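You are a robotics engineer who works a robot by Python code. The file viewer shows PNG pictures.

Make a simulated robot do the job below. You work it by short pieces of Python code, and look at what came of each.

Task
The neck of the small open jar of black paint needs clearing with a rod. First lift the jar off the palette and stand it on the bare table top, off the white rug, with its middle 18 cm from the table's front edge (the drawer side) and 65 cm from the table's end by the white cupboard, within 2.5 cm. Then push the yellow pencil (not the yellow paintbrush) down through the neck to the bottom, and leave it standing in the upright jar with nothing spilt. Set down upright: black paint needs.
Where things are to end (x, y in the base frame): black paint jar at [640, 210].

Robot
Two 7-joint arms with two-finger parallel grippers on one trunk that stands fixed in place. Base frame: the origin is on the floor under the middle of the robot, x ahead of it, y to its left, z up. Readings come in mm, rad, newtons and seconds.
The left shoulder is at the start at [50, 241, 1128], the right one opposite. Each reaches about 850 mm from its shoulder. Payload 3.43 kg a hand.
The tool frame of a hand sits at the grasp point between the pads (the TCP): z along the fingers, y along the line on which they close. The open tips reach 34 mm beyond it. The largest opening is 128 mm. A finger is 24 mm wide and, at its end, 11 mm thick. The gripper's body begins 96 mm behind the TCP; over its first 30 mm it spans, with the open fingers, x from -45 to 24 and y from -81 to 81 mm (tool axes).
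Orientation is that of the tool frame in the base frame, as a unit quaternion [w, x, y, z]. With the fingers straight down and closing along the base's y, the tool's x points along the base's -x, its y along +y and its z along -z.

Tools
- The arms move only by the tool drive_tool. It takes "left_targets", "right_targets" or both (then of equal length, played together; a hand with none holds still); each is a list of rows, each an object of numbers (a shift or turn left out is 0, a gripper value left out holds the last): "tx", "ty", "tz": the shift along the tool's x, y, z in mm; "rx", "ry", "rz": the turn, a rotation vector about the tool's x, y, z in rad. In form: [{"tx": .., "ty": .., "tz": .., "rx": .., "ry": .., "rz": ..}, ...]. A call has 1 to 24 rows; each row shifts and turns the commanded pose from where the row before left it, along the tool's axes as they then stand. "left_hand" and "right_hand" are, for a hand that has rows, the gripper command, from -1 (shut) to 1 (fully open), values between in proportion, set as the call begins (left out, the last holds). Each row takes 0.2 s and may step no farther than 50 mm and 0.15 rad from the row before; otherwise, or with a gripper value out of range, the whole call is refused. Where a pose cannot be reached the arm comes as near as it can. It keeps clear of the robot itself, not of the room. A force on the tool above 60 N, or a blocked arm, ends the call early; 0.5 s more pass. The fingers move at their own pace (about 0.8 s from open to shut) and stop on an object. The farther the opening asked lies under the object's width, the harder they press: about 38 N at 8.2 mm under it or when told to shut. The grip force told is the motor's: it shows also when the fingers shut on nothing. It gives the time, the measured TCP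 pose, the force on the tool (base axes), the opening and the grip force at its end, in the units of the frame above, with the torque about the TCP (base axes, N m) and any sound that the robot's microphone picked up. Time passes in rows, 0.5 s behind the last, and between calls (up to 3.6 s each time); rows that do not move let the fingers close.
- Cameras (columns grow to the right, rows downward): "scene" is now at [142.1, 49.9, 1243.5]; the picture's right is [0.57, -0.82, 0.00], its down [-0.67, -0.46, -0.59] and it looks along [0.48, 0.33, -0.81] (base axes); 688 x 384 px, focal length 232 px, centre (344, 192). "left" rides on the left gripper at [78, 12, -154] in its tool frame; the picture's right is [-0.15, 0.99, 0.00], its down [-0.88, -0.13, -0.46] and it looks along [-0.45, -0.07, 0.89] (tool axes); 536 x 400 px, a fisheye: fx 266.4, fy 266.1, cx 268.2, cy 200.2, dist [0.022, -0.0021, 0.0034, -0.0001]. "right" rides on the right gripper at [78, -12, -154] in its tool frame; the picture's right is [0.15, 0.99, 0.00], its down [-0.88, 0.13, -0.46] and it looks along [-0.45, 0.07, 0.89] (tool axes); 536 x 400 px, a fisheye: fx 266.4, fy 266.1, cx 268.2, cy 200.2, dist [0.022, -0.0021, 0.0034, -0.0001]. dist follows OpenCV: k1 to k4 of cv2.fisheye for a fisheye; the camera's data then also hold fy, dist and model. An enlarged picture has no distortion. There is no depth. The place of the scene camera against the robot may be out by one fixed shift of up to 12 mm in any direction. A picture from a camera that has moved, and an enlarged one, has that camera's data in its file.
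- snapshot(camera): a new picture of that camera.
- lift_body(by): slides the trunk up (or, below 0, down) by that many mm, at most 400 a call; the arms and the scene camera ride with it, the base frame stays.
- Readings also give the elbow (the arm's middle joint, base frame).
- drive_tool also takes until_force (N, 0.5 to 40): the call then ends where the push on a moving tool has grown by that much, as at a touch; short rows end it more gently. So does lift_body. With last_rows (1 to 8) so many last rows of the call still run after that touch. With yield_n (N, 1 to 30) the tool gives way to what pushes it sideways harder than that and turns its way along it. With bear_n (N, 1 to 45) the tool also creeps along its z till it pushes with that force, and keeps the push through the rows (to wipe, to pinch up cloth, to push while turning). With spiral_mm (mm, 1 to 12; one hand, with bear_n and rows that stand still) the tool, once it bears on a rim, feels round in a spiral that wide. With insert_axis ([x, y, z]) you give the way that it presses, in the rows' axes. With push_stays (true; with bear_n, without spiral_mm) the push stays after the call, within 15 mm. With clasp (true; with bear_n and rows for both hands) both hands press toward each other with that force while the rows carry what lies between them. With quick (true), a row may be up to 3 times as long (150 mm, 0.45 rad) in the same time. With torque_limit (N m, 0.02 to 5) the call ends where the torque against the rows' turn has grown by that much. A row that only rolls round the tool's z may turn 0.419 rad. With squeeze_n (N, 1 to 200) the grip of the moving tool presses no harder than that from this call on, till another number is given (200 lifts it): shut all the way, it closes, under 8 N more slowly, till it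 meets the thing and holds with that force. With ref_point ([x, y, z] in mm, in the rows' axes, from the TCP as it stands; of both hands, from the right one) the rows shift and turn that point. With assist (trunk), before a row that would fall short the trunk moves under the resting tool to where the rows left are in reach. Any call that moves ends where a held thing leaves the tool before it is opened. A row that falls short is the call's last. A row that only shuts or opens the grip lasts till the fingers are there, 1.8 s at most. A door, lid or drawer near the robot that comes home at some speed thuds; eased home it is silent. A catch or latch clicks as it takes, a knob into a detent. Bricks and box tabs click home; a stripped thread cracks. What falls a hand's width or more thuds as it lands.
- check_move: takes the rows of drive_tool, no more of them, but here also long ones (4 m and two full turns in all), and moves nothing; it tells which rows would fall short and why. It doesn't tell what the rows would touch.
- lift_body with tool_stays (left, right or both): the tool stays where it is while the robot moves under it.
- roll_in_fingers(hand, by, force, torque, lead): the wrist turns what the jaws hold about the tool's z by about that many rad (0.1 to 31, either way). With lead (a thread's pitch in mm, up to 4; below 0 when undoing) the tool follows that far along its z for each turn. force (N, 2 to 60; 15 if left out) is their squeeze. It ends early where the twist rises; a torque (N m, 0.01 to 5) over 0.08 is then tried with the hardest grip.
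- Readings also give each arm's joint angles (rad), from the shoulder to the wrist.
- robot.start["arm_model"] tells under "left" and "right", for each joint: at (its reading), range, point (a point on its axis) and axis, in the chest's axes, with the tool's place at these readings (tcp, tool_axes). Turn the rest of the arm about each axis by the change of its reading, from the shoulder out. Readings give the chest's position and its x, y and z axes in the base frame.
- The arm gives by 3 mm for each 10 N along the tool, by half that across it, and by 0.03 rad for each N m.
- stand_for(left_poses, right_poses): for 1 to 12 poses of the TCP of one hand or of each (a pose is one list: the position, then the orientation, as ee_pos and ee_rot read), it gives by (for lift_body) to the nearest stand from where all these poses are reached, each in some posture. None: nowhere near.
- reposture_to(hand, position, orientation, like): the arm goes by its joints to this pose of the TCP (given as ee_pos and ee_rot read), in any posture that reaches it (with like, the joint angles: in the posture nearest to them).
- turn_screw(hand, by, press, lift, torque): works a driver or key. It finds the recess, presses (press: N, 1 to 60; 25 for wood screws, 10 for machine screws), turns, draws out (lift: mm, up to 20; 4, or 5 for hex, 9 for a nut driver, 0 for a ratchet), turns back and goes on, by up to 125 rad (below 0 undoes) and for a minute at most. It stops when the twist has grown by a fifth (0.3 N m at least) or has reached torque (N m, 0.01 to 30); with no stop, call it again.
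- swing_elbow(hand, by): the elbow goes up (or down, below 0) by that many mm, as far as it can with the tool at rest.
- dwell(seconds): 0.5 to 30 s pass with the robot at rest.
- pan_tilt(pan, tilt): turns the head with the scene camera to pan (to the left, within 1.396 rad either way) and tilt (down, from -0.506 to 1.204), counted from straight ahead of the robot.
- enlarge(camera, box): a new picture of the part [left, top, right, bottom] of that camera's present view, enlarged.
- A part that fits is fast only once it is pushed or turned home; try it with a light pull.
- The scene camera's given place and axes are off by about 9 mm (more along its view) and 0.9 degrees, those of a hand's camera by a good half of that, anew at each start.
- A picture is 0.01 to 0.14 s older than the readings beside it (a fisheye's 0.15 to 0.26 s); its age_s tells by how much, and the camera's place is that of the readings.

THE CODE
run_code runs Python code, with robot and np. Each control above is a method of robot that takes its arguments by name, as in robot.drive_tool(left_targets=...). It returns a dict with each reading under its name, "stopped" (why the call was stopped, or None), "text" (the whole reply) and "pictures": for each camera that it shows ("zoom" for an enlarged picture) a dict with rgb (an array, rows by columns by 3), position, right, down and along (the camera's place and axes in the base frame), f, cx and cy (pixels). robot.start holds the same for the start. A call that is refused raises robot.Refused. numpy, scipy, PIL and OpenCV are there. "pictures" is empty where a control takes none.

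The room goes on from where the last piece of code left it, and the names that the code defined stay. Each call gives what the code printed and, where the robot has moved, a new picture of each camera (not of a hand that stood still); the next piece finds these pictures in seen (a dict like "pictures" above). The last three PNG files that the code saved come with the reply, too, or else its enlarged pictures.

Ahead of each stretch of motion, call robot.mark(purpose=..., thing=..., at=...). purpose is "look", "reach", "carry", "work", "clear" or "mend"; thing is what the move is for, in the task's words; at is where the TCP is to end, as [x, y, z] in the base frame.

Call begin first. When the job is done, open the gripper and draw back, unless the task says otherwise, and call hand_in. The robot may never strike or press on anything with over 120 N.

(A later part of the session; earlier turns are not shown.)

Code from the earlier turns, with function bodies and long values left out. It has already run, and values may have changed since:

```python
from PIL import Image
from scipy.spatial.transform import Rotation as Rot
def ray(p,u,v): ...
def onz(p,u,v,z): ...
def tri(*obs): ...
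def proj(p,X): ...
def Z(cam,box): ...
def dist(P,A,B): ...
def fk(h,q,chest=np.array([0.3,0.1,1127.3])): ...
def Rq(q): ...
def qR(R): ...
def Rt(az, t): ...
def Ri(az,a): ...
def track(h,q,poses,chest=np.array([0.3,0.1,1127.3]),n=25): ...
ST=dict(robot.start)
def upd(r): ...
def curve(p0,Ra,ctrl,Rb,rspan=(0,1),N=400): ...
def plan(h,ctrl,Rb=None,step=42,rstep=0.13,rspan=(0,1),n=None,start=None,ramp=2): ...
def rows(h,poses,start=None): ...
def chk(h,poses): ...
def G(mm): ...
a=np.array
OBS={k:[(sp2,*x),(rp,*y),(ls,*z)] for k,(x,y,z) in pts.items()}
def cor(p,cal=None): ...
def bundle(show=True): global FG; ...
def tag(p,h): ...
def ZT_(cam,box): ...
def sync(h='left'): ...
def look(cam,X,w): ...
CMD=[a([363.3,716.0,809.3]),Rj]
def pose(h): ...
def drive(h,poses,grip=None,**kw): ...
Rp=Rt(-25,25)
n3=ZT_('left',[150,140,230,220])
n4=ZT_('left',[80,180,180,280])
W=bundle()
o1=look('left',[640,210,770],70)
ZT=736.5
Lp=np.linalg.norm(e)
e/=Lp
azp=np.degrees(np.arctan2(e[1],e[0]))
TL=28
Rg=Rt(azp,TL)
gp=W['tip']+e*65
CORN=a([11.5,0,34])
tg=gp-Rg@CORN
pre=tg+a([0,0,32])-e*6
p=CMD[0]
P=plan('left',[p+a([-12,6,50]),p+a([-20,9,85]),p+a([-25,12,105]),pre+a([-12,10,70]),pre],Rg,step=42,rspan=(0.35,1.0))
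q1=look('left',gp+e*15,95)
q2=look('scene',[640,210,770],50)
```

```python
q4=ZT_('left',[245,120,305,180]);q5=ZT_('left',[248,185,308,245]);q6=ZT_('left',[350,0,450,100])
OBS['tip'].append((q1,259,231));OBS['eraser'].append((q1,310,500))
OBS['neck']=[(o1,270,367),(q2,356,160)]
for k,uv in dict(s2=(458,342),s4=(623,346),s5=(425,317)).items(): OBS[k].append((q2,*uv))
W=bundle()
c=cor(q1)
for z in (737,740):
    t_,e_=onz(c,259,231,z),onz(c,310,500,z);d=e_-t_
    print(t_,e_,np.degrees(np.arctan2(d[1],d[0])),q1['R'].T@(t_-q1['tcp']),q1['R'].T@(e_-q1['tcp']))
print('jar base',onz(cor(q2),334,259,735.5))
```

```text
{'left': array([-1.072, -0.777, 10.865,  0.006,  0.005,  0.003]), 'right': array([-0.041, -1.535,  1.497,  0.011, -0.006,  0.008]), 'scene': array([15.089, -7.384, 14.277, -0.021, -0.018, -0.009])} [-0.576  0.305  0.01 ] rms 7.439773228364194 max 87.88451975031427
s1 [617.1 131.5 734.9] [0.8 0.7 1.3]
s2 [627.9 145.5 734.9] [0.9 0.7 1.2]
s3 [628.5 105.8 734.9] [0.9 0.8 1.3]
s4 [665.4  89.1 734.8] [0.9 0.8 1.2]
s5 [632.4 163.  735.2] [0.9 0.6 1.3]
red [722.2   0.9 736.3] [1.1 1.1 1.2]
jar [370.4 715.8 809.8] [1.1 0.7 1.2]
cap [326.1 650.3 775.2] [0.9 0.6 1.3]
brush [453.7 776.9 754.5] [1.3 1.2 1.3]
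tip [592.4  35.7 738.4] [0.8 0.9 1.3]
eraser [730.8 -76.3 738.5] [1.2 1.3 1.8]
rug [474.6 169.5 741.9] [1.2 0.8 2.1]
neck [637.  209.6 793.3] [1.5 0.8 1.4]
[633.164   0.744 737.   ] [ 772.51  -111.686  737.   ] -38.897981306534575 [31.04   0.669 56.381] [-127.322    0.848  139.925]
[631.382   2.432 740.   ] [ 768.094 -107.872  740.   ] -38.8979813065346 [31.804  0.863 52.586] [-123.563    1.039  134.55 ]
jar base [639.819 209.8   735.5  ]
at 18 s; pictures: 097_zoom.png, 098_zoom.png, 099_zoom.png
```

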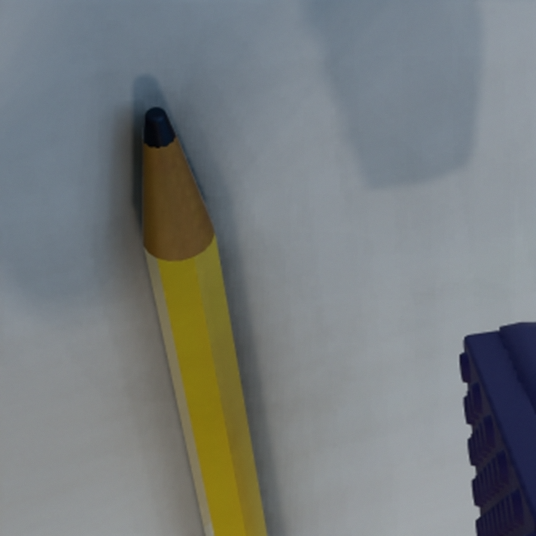

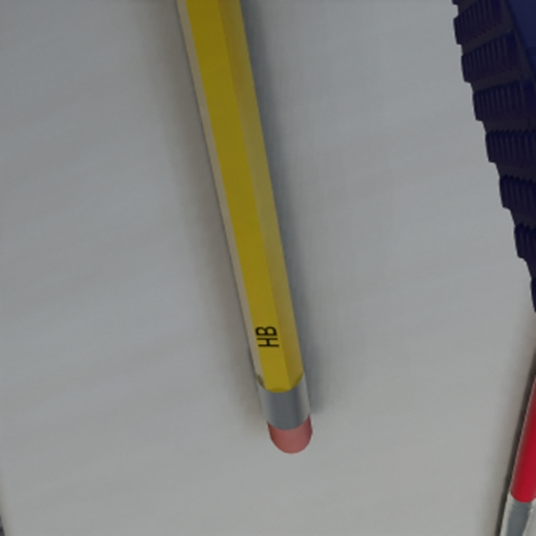

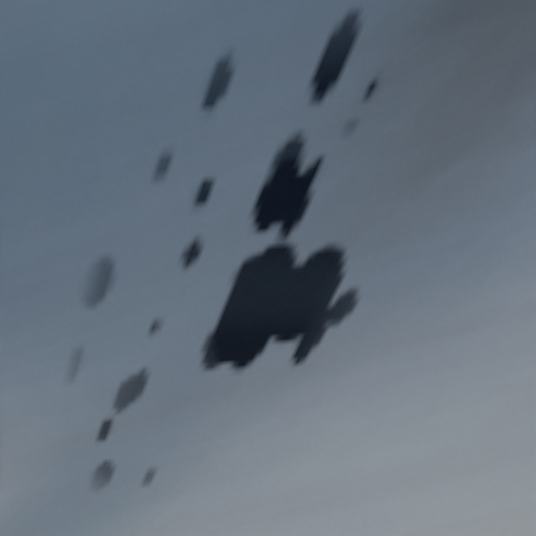

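```python
OBS['tip'].pop();OBS['eraser'].pop()
for k,uv in dict(s1=(218,82),s2=(336,57),s3=(98,282),s4=(103,475)).items():
    print(k,onz(cor(q6),*uv,735),W[k]);OBS[k].append((q6,*uv))
W=bundle()
print(onz(cor(q4),156,113,739),onz(cor(q5),292,438,739))
q7=ZT_('scene',[435,140,550,205]);q8=look('right',[700,-55,739],60)
q9=ZT_('left',[245,120,305,180])
```

```text
s1 [617.442 130.059 735.   ] [617.115 131.548 734.909]
s2 [628.564 144.322 735.   ] [627.927 145.471 734.904]
s3 [628.85  104.173 735.   ] [628.491 105.825 734.888]
s4 [666.062  87.524 735.   ] [665.376  89.074 734.752]
{'left': array([-0.893, -0.653, 10.074,  0.006,  0.004,  0.003]), 'right': array([ 0.255, -1.153,  0.611,  0.013, -0.008,  0.009]), 'scene': array([14.464, -7.579, 13.723, -0.022, -0.017, -0.008])} [-0.528  0.475 -0.15 ] rms 0.6330695619167768 max 2.3985048991970466
s1 [617.5 130.8 734.4] [0.7 0.4 1.1]
s2 [628.3 144.9 734.6] [0.7 0.4 1.1]
s3 [628.9 104.8 734.4] [0.8 0.5 1.2]
s4 [665.9  88.1 734.4] [0.9 0.5 1.2]
s5 [632.7 162.4 734.7] [0.9 0.5 1.2]
red [722.3  -0.1 736. ] [1.  0.9 1.2]
jar [370.4 715.9 809.9] [1.1 0.8 1.2]
cap [326.1 650.2 775. ] [0.8 0.6 1.3]
brush [454.4 777.3 753.9] [1.2 1.1 1.3]
tip [591.6  34.8 737.7] [0.7 0.8 1.2]
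eraser [730.7 -77.9 736.7] [1.1 1.1 1.3]
rug [474.4 169.  742. ] [1.2 0.7 2.2]
neck [637.6 209.3 792.9] [1.4 0.7 1.4]
[631.551   2.147 739.   ] [ 769.859 -109.4    739.   ]
at 18 s; pictures: 100_zoom.png, 102_zoom.png, 103_zoom.png
```

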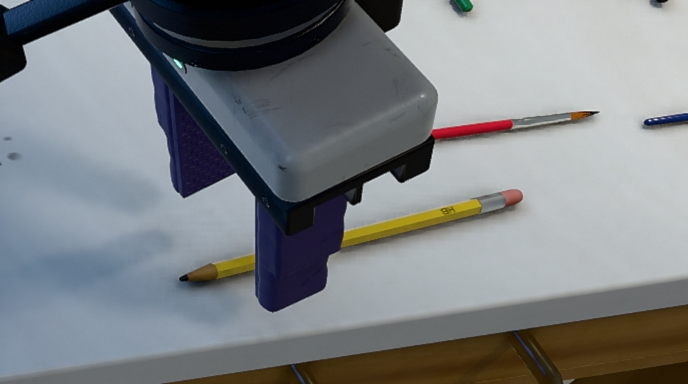

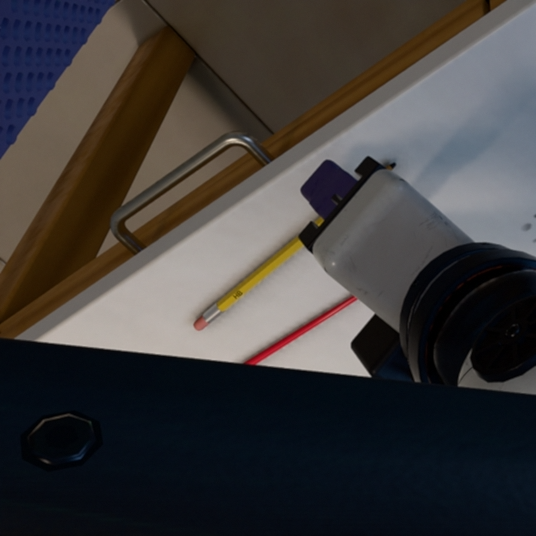

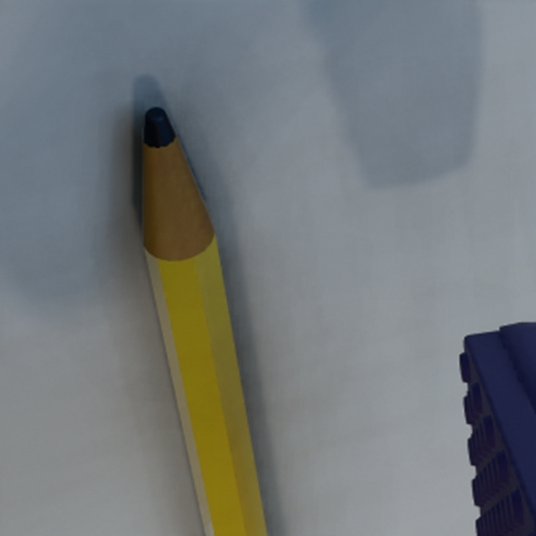

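```python
OBS['tip2']=[(q4,156,113),(q7,180,279),(q8,394,164)];OBS['eraser2']=[(q5,292,438),(q7,522,195),(q8,195,327)]
W=bundle(False);print(W['tip2'],W['eraser2'],W['s1'],W['neck'])
t_,e_=onz(cor(q4),156,113,738.5),onz(cor(q5),292,438,738.5)
e=e_-t_;Lp=np.linalg.norm(e);e/=Lp;azp=np.degrees(np.arctan2(e[1],e[0]));print(t_,e_,Lp,azp)
print('rot err',Rot.from_matrix(q4['R']@CMD[1].T).as_rotvec())
CMD[0]=q4['tcp'].copy()
Rg=Rt(azp,TL);gp=t_+e*55;gp[2]=735
tg=gp-Rg@CORN;print(tg,CMD[0])
for az in (0,-15):
    chk('left',[(tg+a([0,0,8]),Rg),(tg-a([0,0,4]),Rg),(tg+a([-15,15,70]),Rg),(a([610,210,935.]),Ri(az,90-TL)),(a([610,210,860.]),Ri(az,90-TL))])
```

```text
[630.096   3.338 741.291] [ 768.217 -108.195  740.085] [617.413 130.81  734.446] [637.447 209.355 793.02 ]
[631.82    1.875 738.5  ] [ 770.596 -110.016  738.5  ] 178.26471247507058 -38.87812288711939
rot err [0.002 0.002 0.002]
[670.115 -29.001 770.419] [633.619  -0.516 801.35 ]
every row is in reach
every row is in reach
at 18 s; pictures: scene
```

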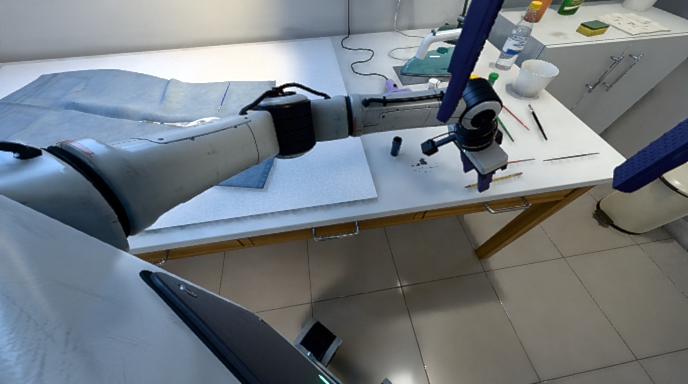

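```python
robot.mark(purpose='reach',thing='yellow pencil',at=[float(x) for x in tg])
r=drive('left',plan('left',[tg+a([0,0,26])-e*4,tg+a([0,0,9])],Rg,step=22,ramp=1),grip=G(22))
P=[(tg+a([0,0,d]),Rg) for d in (7,5,3.5,2,0.5,-1,-2.5,-4,-5.5)]
P.append((P[-1][0]+a([0,0,0.8]),Rg))
r=drive('left',P,until_force=2.5,last_rows=1)
w1=ZT_('left',[215,95,325,205]);w2=look('scene',gp,55);print(w1['tcp'],w1['tcp']+w1['R']@CORN)
```

```text
clock: 19.2
left_ee_pos: [669.0, -27.7, 780.2]
left_ee_rot: [0.227, 0.322, 0.916, -0.077]
left_ft_force: [-0.2, 0.0, -1.3]
left_torque: [0.03, 0.02, 0.01]
left_opening: 34.1
left_grip_force: 0.1
left_joint angles: [1.194, -0.026, -1.222, 0.702, 1.054, -1.018, 0.005]
left_elbow: [338.4, 211.8, 1020.3]
left joints allow a turn about the tool's z of: [2.967, -3.142]
trunk travel left (down, up): [-299.0, 102.0]
chest position: [0.3, 0.1, 1127.5] 
stopped None cmd [670.115 -29.001 779.419]
clock: 21.1
left_ee_pos: [670.9, -25.7, 775.6]
left_ee_rot: [0.228, 0.322, 0.916, -0.078]
left_ft_force: [-1.2, 0.3, 1.2]
left_torque: [-0.02, 0.08, -0.02]
left_opening: 22.1
left_grip_force: 0.0
left_joint angles: [1.185, -0.028, -1.216, 0.689, 1.052, -1.004, -0.009]
left_elbow: [338.8, 212.7, 1019.2]
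left joints allow a turn about the tool's z of: [2.967, -3.142]
a touch in row 6; it went on from row 10
trunk travel left (down, up): [-299.0, 102.0]
chest position: [0.3, 0.1, 1127.5] 
stopped None cmd [670.115 -29.001 765.719]
[669.002 -26.396 775.027] [673.518 -29.907 739.593]
at 21 s; pictures: scene, left, 109_zoom.png, 111_zoom.png
```

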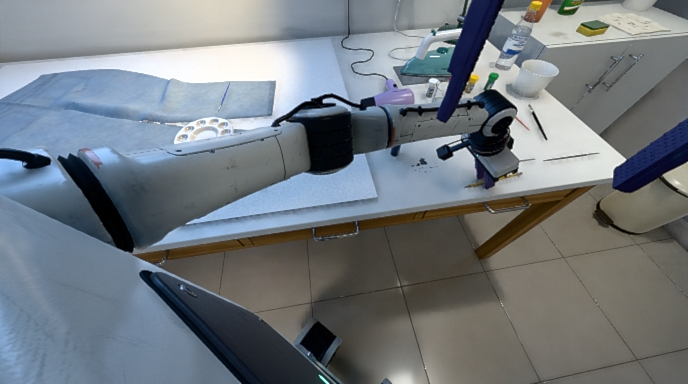

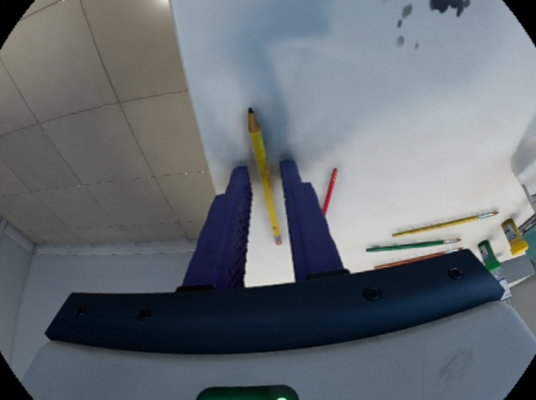

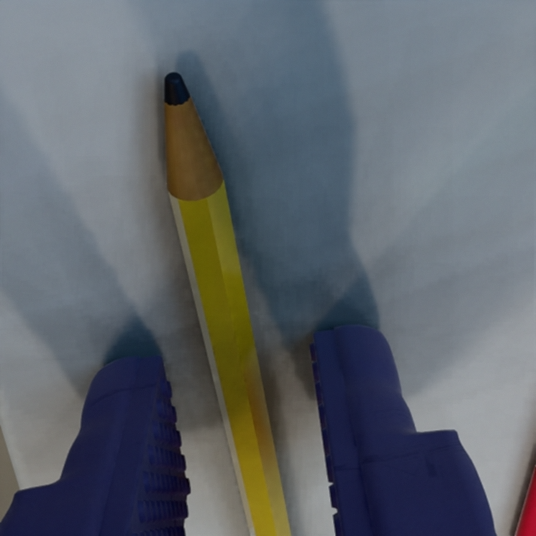

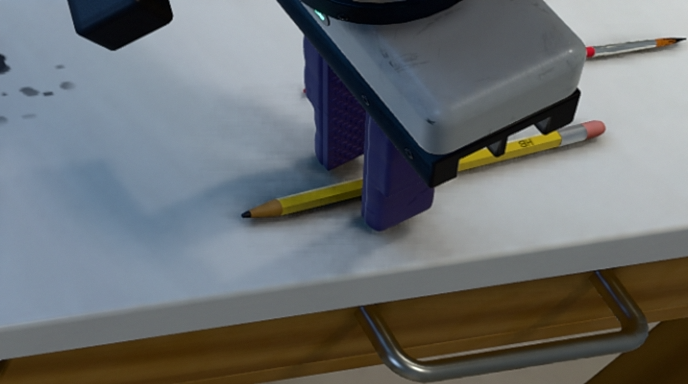

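```python
CMD[:]=[a([670,-27,775.]),Rg]
r=drive('left',[pose('left')],grip=-1,squeeze_n=18)
w3=ZT_('left',[215,95,325,205]);w4=look('scene',gp,55);print(w3['tcp'])
```

```text
clock: 22.5
left_ee_pos: [670.9, -25.8, 775.6]
left_ee_rot: [0.228, 0.322, 0.916, -0.078]
left_ft_force: [0.2, -0.3, -0.2]
left_mean force: [-0.04, 0.08, 0.35]
left_torque: [0.0, -0.03, -0.01]
left_opening: 6.3
left_grip_force: 32.9
left_joint angles: [1.185, -0.028, -1.216, 0.689, 1.052, -1.004, -0.007]
left_elbow: [338.1, 216.0, 1016.4]
left joints allow a turn about the tool's z of: [2.967, -3.142]
trunk travel left (down, up): [-299.0, 102.0]
chest position: [0.3, 0.1, 1127.5] 
stopped None cmd [670. -27. 775.]
[668.887 -26.511 775.026]
at 23 s; pictures: scene, left, 114_zoom.png, 116_zoom.png
```

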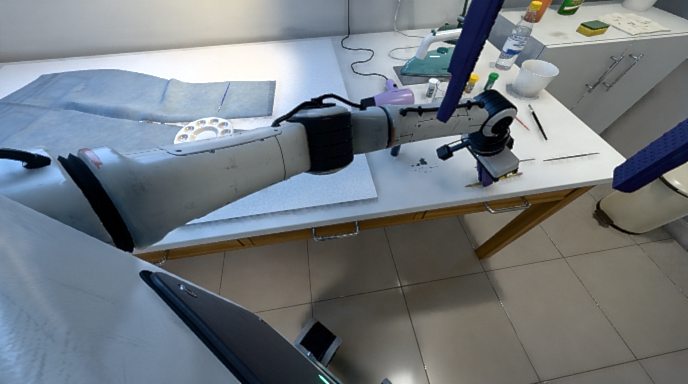

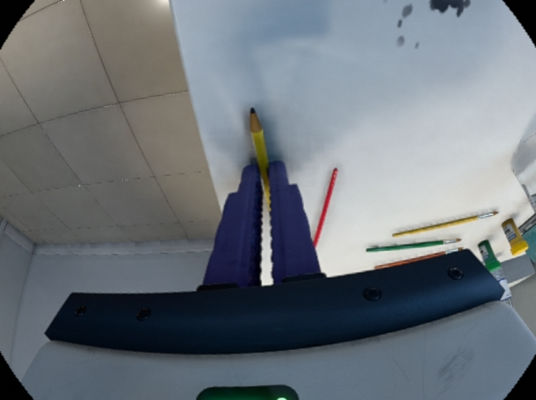

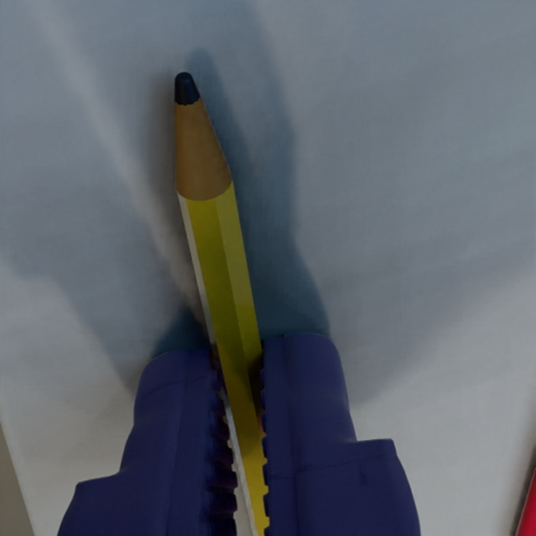

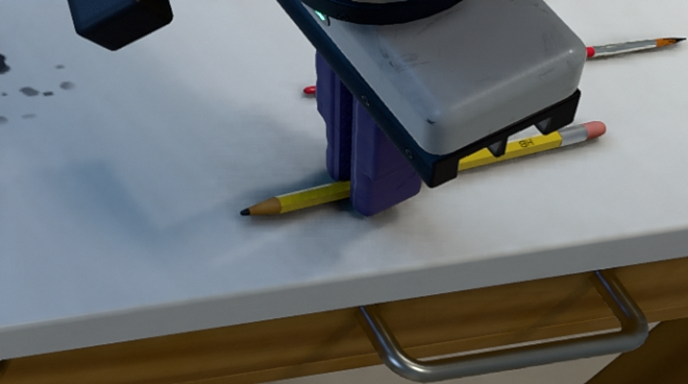

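```python
gt=a([10.2,0,31.6]);dt=a([-np.cos(np.radians(TL)),0,np.sin(np.radians(TL))]);Et=gt+dt*124;Tt=gt-dt*54
NECK=a([638.3,209.5,794.])
def segd(a0,a1,b0,b1):
    s=np.linspace(0,1,60)[:,None];A=a0+(a1-a0)*s;B=b0+(b1-b0)*s
    return np.linalg.norm(A[:,None]-B[None],axis=2).min()
import io,contextlib
def caps(q):
    p,R,J=fk('left',q);T=lambda *v:p+R@a(v,float)
    return [(J[1],J[3],55),(J[3],J[5],42),(J[5],T(0,0,-130),40),(T(-10,-55,-115),T(-10,55,-115),36),(T(0,0,-96),T(0,0,25),20),(T(20,0,-160),T(78,12,-160),20)]
cs,cr=cor(w4)['position'],cor(q8)['position']
for az in (-30,-15,0,15,30,45,55):
    Rn=Ri(az,90-TL);hov=NECK+a([0,0,20])-Rn@Et;p=CMD[0]
    P=plan('left',[p+a([-8,8,90]),a([600,60,950.]),hov+a([0,-25,20]),hov],Rn,step=40,rstep=0.145,rspan=(0.08,1.0))
    with contextlib.redirect_stdout(io.StringIO()):
        q=a(ST['left_joint angles']);dm=1e9;qs=[]
        for ps in P:
            q=track('left',q,[ps],n=2);qs.append(q)
            dm=min(dm,min(segd(c0,c1,a([371,y,1094.]),a([371,y,1250.]))-rr-12 for c0,c1,rr in caps(q) for y in (-63,77)))
        q2_=track('left',q,[(hov-a([0,0,76]),Rn)],n=4)
    vis=[[round(min(segd(c0,c1,c,NECK+a([0,0,h]))-rr for c0,c1,rr in caps(qq))) for c in (cs,cr)] for qq,h in ((q,20),(q2_,0))]
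    print(az,len(P),'rot',round(np.degrees(np.linalg.norm(Rot.from_matrix(Rn@Rg.T).as_rotvec()))),'right hand gap',round(dm),'vis',vis,q.round(2),'j6min',a(qs)[:,5].min().round(2))
```

```text
-30 24 rot 174 right hand gap 43 vis [[48, 54], [23, 17]] [ 1.63  1.12 -1.88  1.86  0.84 -0.31 -2.38] j6min -1.25
-15 23 rot 163 right hand gap 30 vis [[15, 29], [-3, 15]] [ 1.49  1.06 -1.72  2.    0.41 -0.72 -1.87] j6min -1.33
0 22 rot 153 right hand gap 17 vis [[3, -9], [-27, 10]] [ 1.56  0.89 -1.8   2.03  0.33 -1.11 -1.57] j6min -1.43
15 20 rot 143 right hand gap 8 vis [[-8, -31], [-33, -1]] [ 1.66  0.66 -1.92  1.95  0.42 -1.41 -1.31] j6min -1.53
30 19 rot 133 right hand gap 10 vis [[2, -34], [-38, -17]] [ 1.74  0.42 -2.02  1.78  0.63 -1.6  -1.1 ] j6min -1.62
45 18 rot 124 right hand gap 19 vis [[4, -38], [-21, -6]] [ 1.76  0.21 -2.05  1.52  0.85 -1.71 -0.99] j6min -1.72
55 17 rot 118 right hand gap 24 vis [[19, -32], [0, -21]] [ 1.72  0.1  -2.05  1.3   0.94 -1.78 -0.98] j6min -1.78
at 23 s; pictures: none, as the robot has not moved
```

```python
AZ=-22
Rn=Ri(AZ,90-TL);hov=NECK+a([0,0,22])-Rn@Et;p=CMD[0]
P=plan('left',[p+a([-8,8,90]),a([620,70,930.]),hov+a([5,-15,30]),hov],Rn,step=40,rstep=0.146,rspan=(0.08,1.0))
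q=a(ST['left_joint angles'])
for ps in P:
    with contextlib.redirect_stdout(io.StringIO()): q=track('left',q,[ps],n=2)
    dm=min(segd(c0,c1,a([371,y,1094.]),a([371,y,1250.]))-rr-12 for c0,c1,rr in caps(q) for y in (-63,77))
    print(ps[0].round(),'end',(ps[0]+ps[1]@Et).round(),'tip',(ps[0]+ps[1]@Tt).round(),'cam',(ps[0]+ps[1]@a([78,12,-154])).round(),round(dm),q.round(2))
print(len(P),max(np.linalg.norm([x['rx'],x['ry'],x['rz']]) for x in rows('left',P)))
chk('left',P)
```

```text
[669. -25. 788.] end [ 770. -107.  755.] tip [631.   5. 755.] cam [566.  73. 887.] 75 [ 1.2   0.   -1.22  0.75  1.05 -1.03  0.02]
[665. -19. 811.] end [ 764. -102.  777.] tip [629.  13. 778.] cam [564.  80. 911.] 75 [ 1.22  0.05 -1.22  0.86  1.05 -1.09  0.04]
[660.  -8. 832.] end [752. -98. 796.] tip [629.  30. 801.] cam [564.  91. 936.] 72 [ 1.26  0.1  -1.26  0.97  1.03 -1.15 -0.01]
[655.   3. 849.] end [740. -93. 809.] tip [630.  47. 820.] cam [564. 102. 956.] 70 [ 1.29  0.15 -1.29  1.06  1.02 -1.19 -0.07]
[651.  14. 862.] end [728. -86. 818.] tip [632.  63. 836.] cam [564. 113. 974.] 68 [ 1.32  0.19 -1.33  1.15  1.   -1.22 -0.14]
[647.  26. 874.] end [716. -77. 825.] tip [635.  79. 852.] cam [564. 124. 990.] 66 [ 1.35  0.23 -1.36  1.23  0.98 -1.25 -0.21]
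[643.  38. 885.] end [704. -67. 829.] tip [637.  93. 867.] cam [ 564.  134. 1005.] 64 [ 1.37  0.28 -1.39  1.31  0.96 -1.26 -0.29]
[640.  51. 894.] end [693. -56. 832.] tip [640. 107. 881.] cam [ 563.  143. 1019.] 61 [ 1.4   0.32 -1.43  1.39  0.94 -1.27 -0.37]
[637.  63. 903.] end [682. -42. 834.] tip [643. 120. 895.] cam [ 563.  152. 1032.] 59 [ 1.42  0.37 -1.46  1.47  0.91 -1.27 -0.46]
[633.  76. 911.] end [672. -28. 835.] tip [646. 132. 908.] cam [ 561.  160. 1044.] 56 [ 1.44  0.42 -1.49  1.54  0.88 -1.26 -0.55]
[630.  88. 918.] end [663. -12. 835.] tip [649. 143. 922.] cam [ 560.  168. 1055.] 52 [ 1.46  0.47 -1.51  1.61  0.85 -1.25 -0.64]
[628. 101. 925.] end [655.   6. 835.] tip [651. 154. 934.] cam [ 558.  176. 1064.] 49 [ 1.48  0.53 -1.54  1.68  0.81 -1.23 -0.74]
[625. 114. 931.] end [648.  25. 834.] tip [653. 163. 946.] cam [ 555.  183. 1073.] 47 [ 1.49  0.58 -1.56  1.74  0.77 -1.2  -0.85]
[623. 127. 937.] end [642.  44. 833.] tip [655. 171. 957.] cam [ 552.  191. 1081.] 49 [ 1.5   0.64 -1.58  1.8   0.73 -1.17 -0.96]
[620. 140. 942.] end [637.  65. 832.] tip [655. 179. 968.] cam [ 548.  198. 1088.] 56 [ 1.51  0.7  -1.6   1.85  0.69 -1.12 -1.08]
[618. 153. 946.] end [633.  86. 831.] tip [655. 185. 977.] cam [ 544.  206. 1093.] 67 [ 1.51  0.77 -1.61  1.89  0.65 -1.07 -1.2 ]
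[616. 166. 949.] end [631. 108. 830.] tip [654. 191. 985.] cam [ 539.  213. 1097.] 81 [ 1.51  0.83 -1.63  1.93  0.62 -1.   -1.33]
[614. 179. 952.] end [630. 130. 829.] tip [653. 197. 992.] cam [ 534.  221. 1100.] 98 [ 1.51  0.9  -1.64  1.95  0.59 -0.93 -1.47]
[613. 191. 954.] end [631. 152. 827.] tip [650. 202. 997.] cam [ 529.  228. 1101.] 117 [ 1.51  0.96 -1.65  1.97  0.57 -0.84 -1.62]
[611. 203. 954.] end [632. 173. 825.] tip [ 647.  206. 1000.] cam [ 523.  236. 1100.] 135 [ 1.51  1.02 -1.67  1.97  0.56 -0.74 -1.77]
[610. 214. 952.] end [635. 193. 822.] tip [ 643.  209. 1000.] cam [ 518.  243. 1096.] 145 [ 1.51  1.07 -1.7   1.97  0.56 -0.64 -1.92]
[609. 220. 949.] end [637. 204. 819.] tip [640. 210. 997.] cam [ 514.  247. 1091.] 153 [ 1.51  1.09 -1.72  1.96  0.56 -0.57 -2.03]
[608. 222. 946.] end [638. 209. 816.] tip [638. 210. 994.] cam [ 511.  248. 1087.] 158 [ 1.51  1.1  -1.73  1.95  0.56 -0.54 -2.08]
23 0.14468667512617156
every row is in reach
at 23 s; pictures: scene
```

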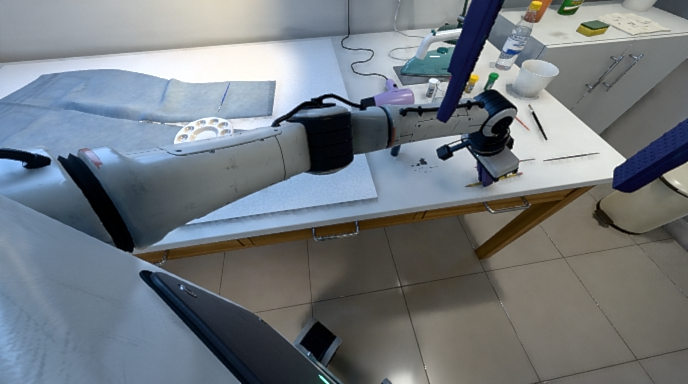

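```python
robot.mark(purpose='carry',thing='yellow pencil',at=[float(x) for x in hov])
r=drive('left',P)
x0=ZT_('left',[215,95,325,205]);print(x0['tcp'],Rot.from_matrix(x0['R']@Rn.T).as_rotvec())
x1=look('scene',[638,210,870],95);x2=look('right',[638,210,810],38)
Image.fromarray(np.hstack([w3['rgb'],x0['rgb']])).save('a.png');Image.fromarray(x1['rgb']).save('b.png');Image.fromarray(x2['rgb']).save('c.png')
```

```text
clock: 27.5
left_ee_pos: [607.6, 222.3, 948.3]
left_ee_rot: [0.1, 0.841, -0.166, 0.504]
left_ft_force: [0.3, -0.8, 0.3]
left_torque: [-0.02, 0.0, 0.01]
left_opening: 6.3
left_grip_force: 33.6
left_joint angles: [1.67, 1.087, -1.918, 1.948, 0.511, -0.494, -1.96]
left_elbow: [209.2, 507.8, 1138.9]
left joints allow a turn about the tool's z of: [1.745, -6.283]
trunk travel left (down, up): [-299.0, 102.0]
chest position: [0.3, 0.1, 1126.9] 
stopped None cmd [607.991 221.746 945.829]
[609.71  223.009 949.142] [ 0.001  0.    -0.005]
at 28 s; pictures: scene, left, a.png, b.png, c.png
```

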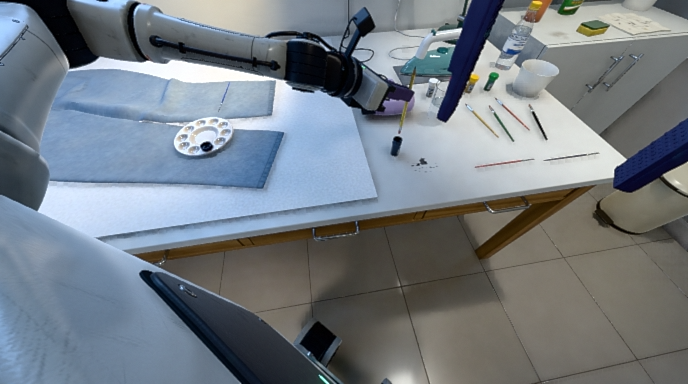

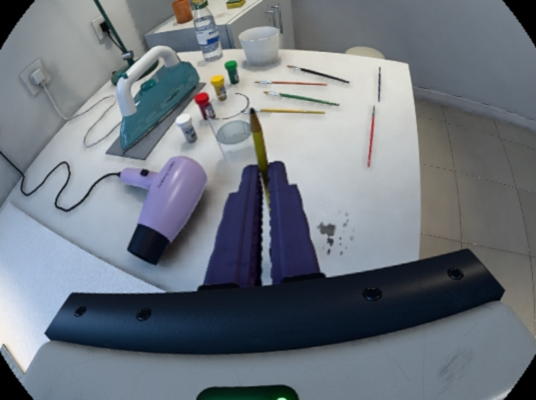

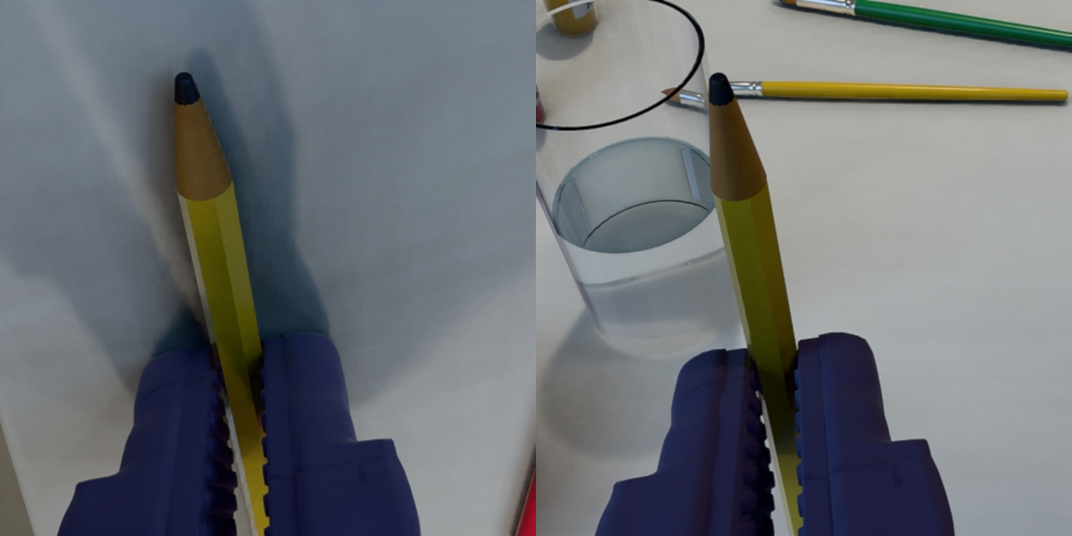

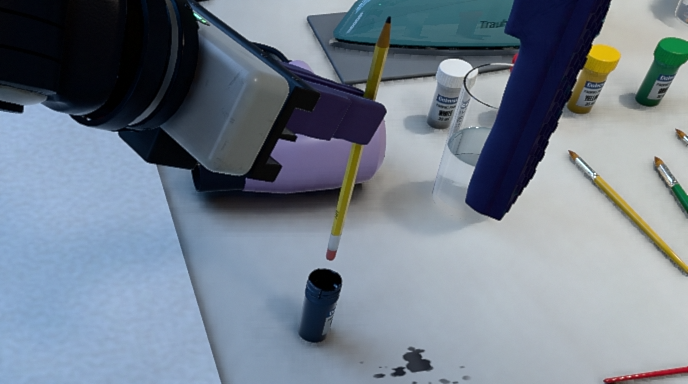

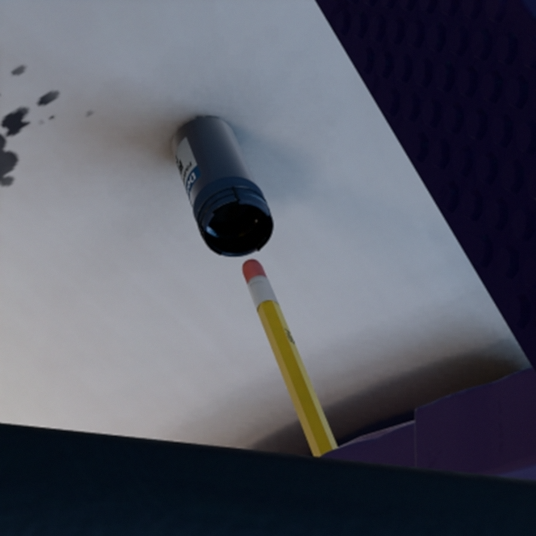

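```python
x3=look('scene',[638,210,800],50)
def crop(p,box,k=4): return np.array(Image.fromarray(p['rgb']).crop(box).resize(((box[2]-box[0])*k,(box[3]-box[1])*k),Image.BICUBIC))
Image.fromarray(np.hstack([crop(x3,(285,90,405,290)),crop(x2,(165,105,285,305))])).save('d.png')
for p_,o,dx in ((x3,(285,90),0),(x2,(165,105),480)):
    print([((proj(cor(p_),X)+.5-o)*4+[dx,0]).round() for X in (NECK,x0['tcp']+x0['R']@Et,CMD[0]+Rn@Et,NECK-[0,0,58])])
print(x0['tcp']+x0['R']@Et,x0['tcp']+x0['R']@Tt,tri((cor(x1),389,18),(cor(x0),183,77)))
```

```text
[array([236., 460.]), array([280., 248.]), array([277., 289.]), array([138., 869.])]
[array([783., 497.]), array([863., 690.]), array([844., 650.]), array([638., 139.])]
[639.923 210.752 819.291] [639.978 210.577 997.291] (array([642.41 , 209.603, 989.021]), [1.8, 1.8])
at 28 s; pictures: d.png
```

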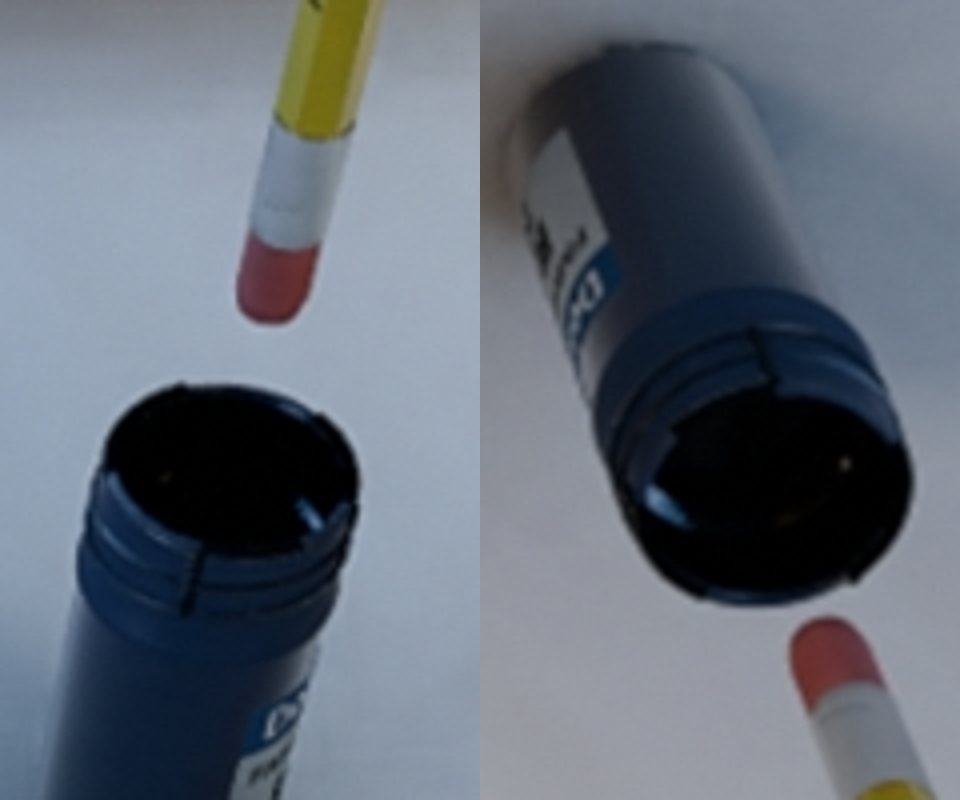

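```python
def two(s,r_): return tri((cor(x3),s[0]/4+285-.5,s[1]/4+90-.5),(cor(x2),(r_[0]-480)/4+165-.5,r_[1]/4+105-.5))
N_=two((231,468),(772,497));E_=two((272,302),(829,647));F_=two((314,115),(880,815))
print(N_,E_,E_[0]-N_[0],F_)
for z in (0,):
    print('scene',onz(cor(x3),272/4+284.5,302/4+89.5,815)-onz(cor(x3),231/4+284.5,468/4+89.5,793.5),'right',onz(cor(x2),349/4+164.5,647/4+104.5,815)-onz(cor(x2),292/4+164.5,497/4+104.5,793.5))
print('neck 3 views',tri((cor(o1),270,367),(cor(x3),231/4+284.5,468/4+89.5),(cor(x2),292/4+164.5,497/4+104.5)))
print('height above table: base',onz(cor(q2),334,259,736))
```

```text
(array([641.563, 210.731, 789.683]), [0.2, 0.2]) (array([642.099, 210.783, 810.804]), [0.2, 0.2]) [ 0.536  0.052 21.122] (array([644.685, 211.406, 830.997]), [0.9, 0.9])
scene [-0.084 -0.154 21.5  ] right [ 0.124 -0.209 21.5  ]
neck 3 views (array([638.482, 209.272, 792.767]), [0.6, 0.6, 0.7])
height above table: base [638.976 209.12  736.   ]
at 28 s; pictures: none, as the robot has not moved
```

```python
p,R=pose('left')
robot.mark(purpose='work',thing='yellow pencil',at=[float(x) for x in p-[0,0,76]])
ds=list(np.arange(5,66,5))+[68,71,73,75,77,79,81,83,85]
r=drive('left',[(p-a([0,0,d]),R) for d in ds],until_force=3)
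y0=ZT_('left',[215,95,325,205]);print(y0['tcp'],x0['tcp']-y0['tcp'])
y1=look('scene',[638,210,820],75);y2=look('right',[638,210,800],38)
Image.fromarray(np.hstack([x0['rgb'],y0['rgb']])).save('a.png');Image.fromarray(y1['rgb']).save('b.png');Image.fromarray(y2['rgb']).save('c.png')
```

```text
clock: 31.8
left_ee_pos: [608.0, 222.1, 874.9]
left_ee_rot: [0.099, 0.841, -0.165, 0.506]
left_ft_force: [0.5, 0.5, -0.5]
left_torque: [0.01, -0.02, 0.03]
left_opening: 6.3
left_grip_force: 32.7
left_joint angles: [1.386, 1.051, -1.808, 1.864, 0.183, -0.456, -1.77]
left_elbow: [216.9, 499.9, 1089.9]
left joints allow a turn about the tool's z of: [2.094, -6.283]
trunk travel left (down, up): [-299.0, 102.0]
chest position: [0.3, 0.1, 1126.9]
stopped in row 19 (left hand): the force on the tool changed by as much as was asked; the commanded pose now lies on the row's line, as far along as the tool got 
stopped stopped in row 19 (left hand): the force on the tool changed by as much as was asked; the commanded pose now lies on the row's line, as far along as the tool got cmd [608.  222.1 874.9]
[608.571 222.288 874.905] [ 1.14   0.722 74.237]
at 32 s; pictures: scene, left, a.png, b.png, c.png
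```

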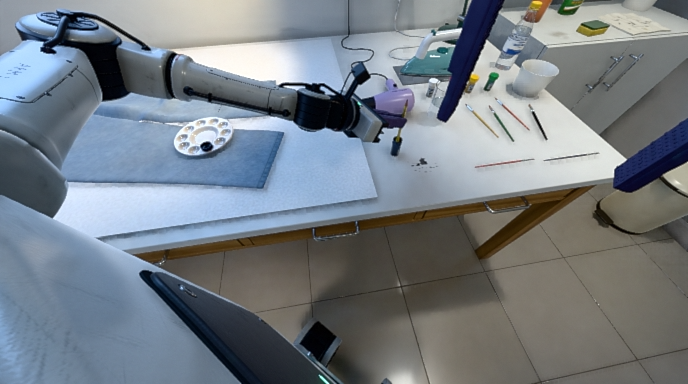

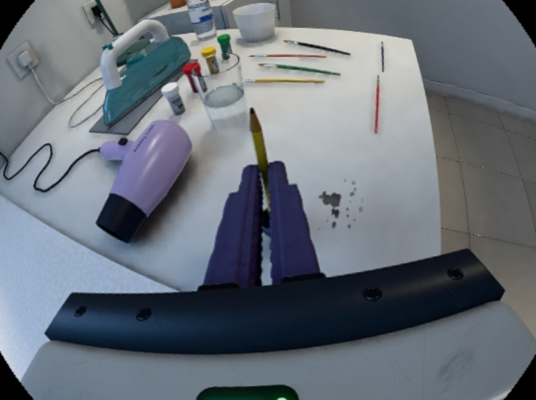

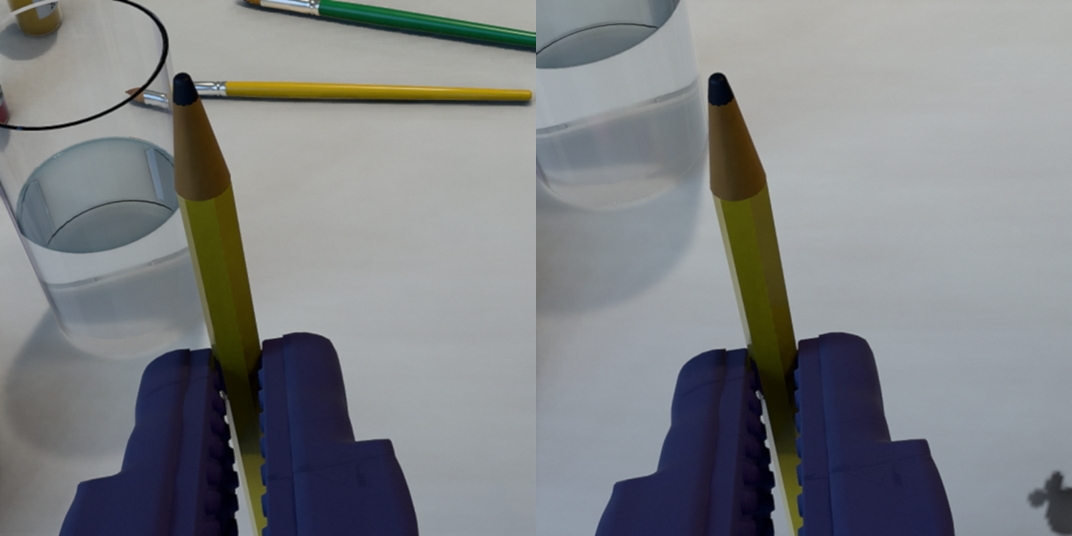

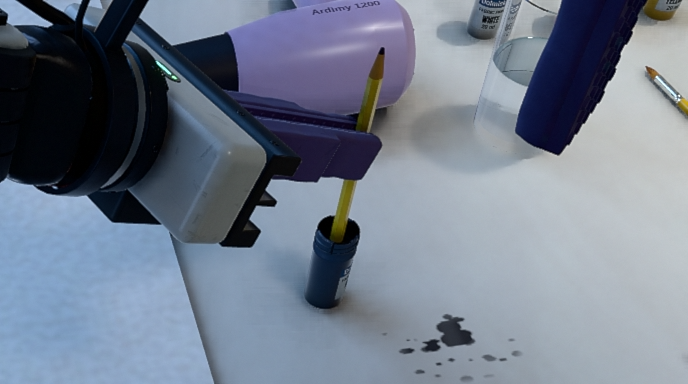

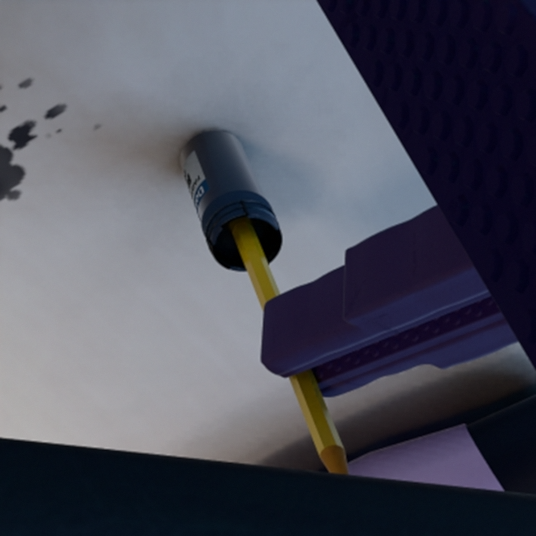

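```python
CMD[1]=Rn;p,R=pose('left');piv=p+R@Et
fw=a([np.cos(np.radians(AZ)),np.sin(np.radians(AZ)),0]);ax=np.cross([0,0,1],fw)
P=[]
for d in (1.2,3,4.4,5):
    Q=Rot.from_rotvec(ax*np.radians(d)).as_matrix();P.append((piv+Q@(p-piv),Q@R))
robot.mark(purpose='carry',thing='yellow pencil',at=[float(x) for x in P[-1][0]])
r=drive('left',P)
robot.mark(purpose='clear',thing='yellow pencil',at=[float(x) for x in CMD[0]-fw*110+[0,0,70]])
r=drive('left',[pose('left')],grip=G(40))
y3=look('scene',[638,210,820],75);y4=look('right',[638,210,810],45);y5=ZT_('left',[170,85,370,285])
```

```text
clock: 33.0
left_ee_pos: [618.1, 216.3, 875.7]
left_ee_rot: [0.091, 0.863, -0.17, 0.467]
left_ft_force: [0.8, -0.1, -0.1]
left_torque: [0.02, 0.03, -0.02]
left_opening: 6.3
left_grip_force: 33.4
left_joint angles: [1.553, 0.981, -1.944, 1.813, 0.452, -0.464, -1.913]
left_elbow: [237.9, 488.2, 1116.1]
left joints allow a turn about the tool's z of: [1.92, -6.283]
trunk travel left (down, up): [-299.0, 102.0]
chest position: [0.3, -0.0, 1126.9] 
stopped None cmd [618.607 217.815 877.255]
clock: 33.8
left_ee_pos: [618.0, 216.4, 875.7]
left_ee_rot: [0.091, 0.863, -0.17, 0.467]
left_ft_force: [0.7, 0.2, -0.2]
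left_mean force: [0.05, -0.26, -0.03]
left_torque: [-0.02, 0.0, -0.04]
left_opening: 40.3
left_grip_force: 0.0
left_joint angles: [1.552, 0.981, -1.943, 1.813, 0.45, -0.464, -1.913]
left_elbow: [237.9, 488.2, 1116.1]
left joints allow a turn about the tool's z of: [1.92, -6.283]
trunk travel left (down, up): [-299.0, 102.0]
chest position: [0.3, 0.1, 1126.9] 
stopped None cmd [618.607 217.815 877.255]
at 34 s; pictures: scene, left, 139_zoom.png, 141_zoom.png, 142_zoom.png
```

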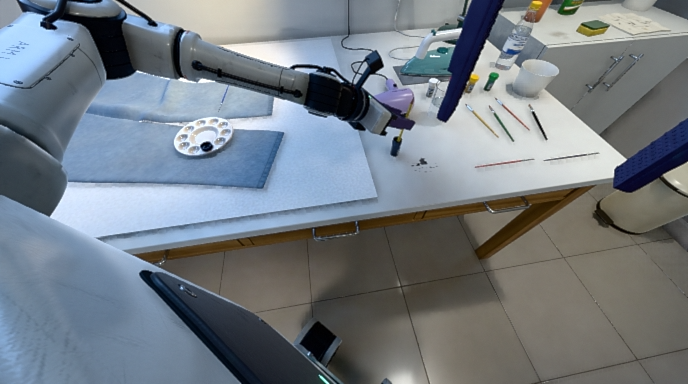

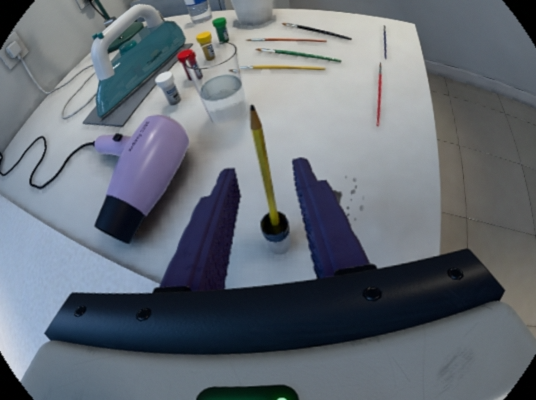

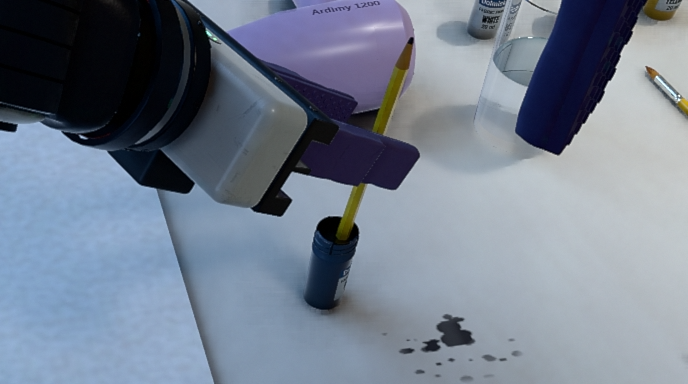

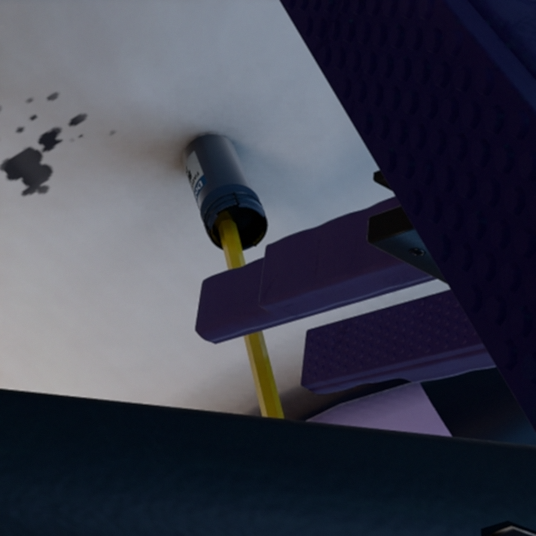

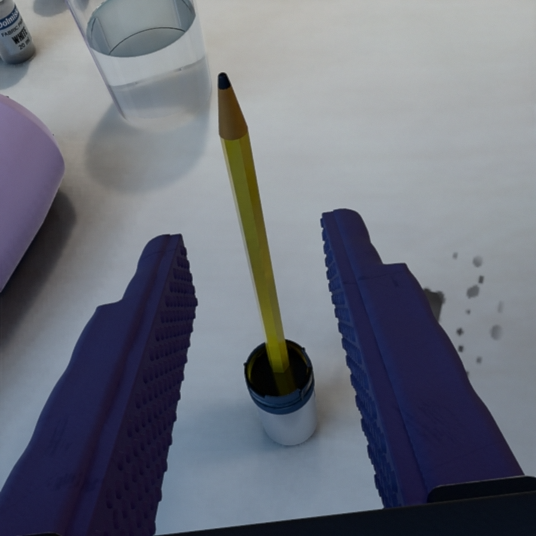

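```python
p,R=pose('left');end=p-R[:,2]*115
P=plan('left',[end],R,step=36)
t=robot.check_move(left_targets=rows('left',P))['text'];print(t)
if 'every row' in t:
    robot.mark(purpose='clear',thing='yellow pencil',at=[float(x) for x in end])
    r=drive('left',P,grip=1)
    u1=look('scene',[638,210,820],75);u2=look('left',[638,210,820],95);u3=ZT_('scene',[160,100,260,170])
```

```text
every row is in reach
clock: 35.5
left_ee_pos: [528.2, 252.2, 938.9]
left_ee_rot: [0.088, 0.863, -0.168, 0.469]
left_ft_force: [-0.2, 0.6, 0.2]
left_torque: [0.0, 0.0, 0.01]
left_opening: 128.1
left_grip_force: 0.1
left_joint angles: [1.763, 1.328, -2.004, 2.201, 0.632, -0.572, -2.119]
left_elbow: [144.3, 538.6, 1136.2]
left joints allow a turn about the tool's z of: [1.222, -5.411]
trunk travel left (down, up): [-299.0, 102.0]
chest position: [0.3, 0.1, 1126.9] 
stopped None cmd [529.183 253.944 939.889]
at 36 s; pictures: scene, left, 147_zoom.png, 149_zoom.png, 150_zoom.png
```

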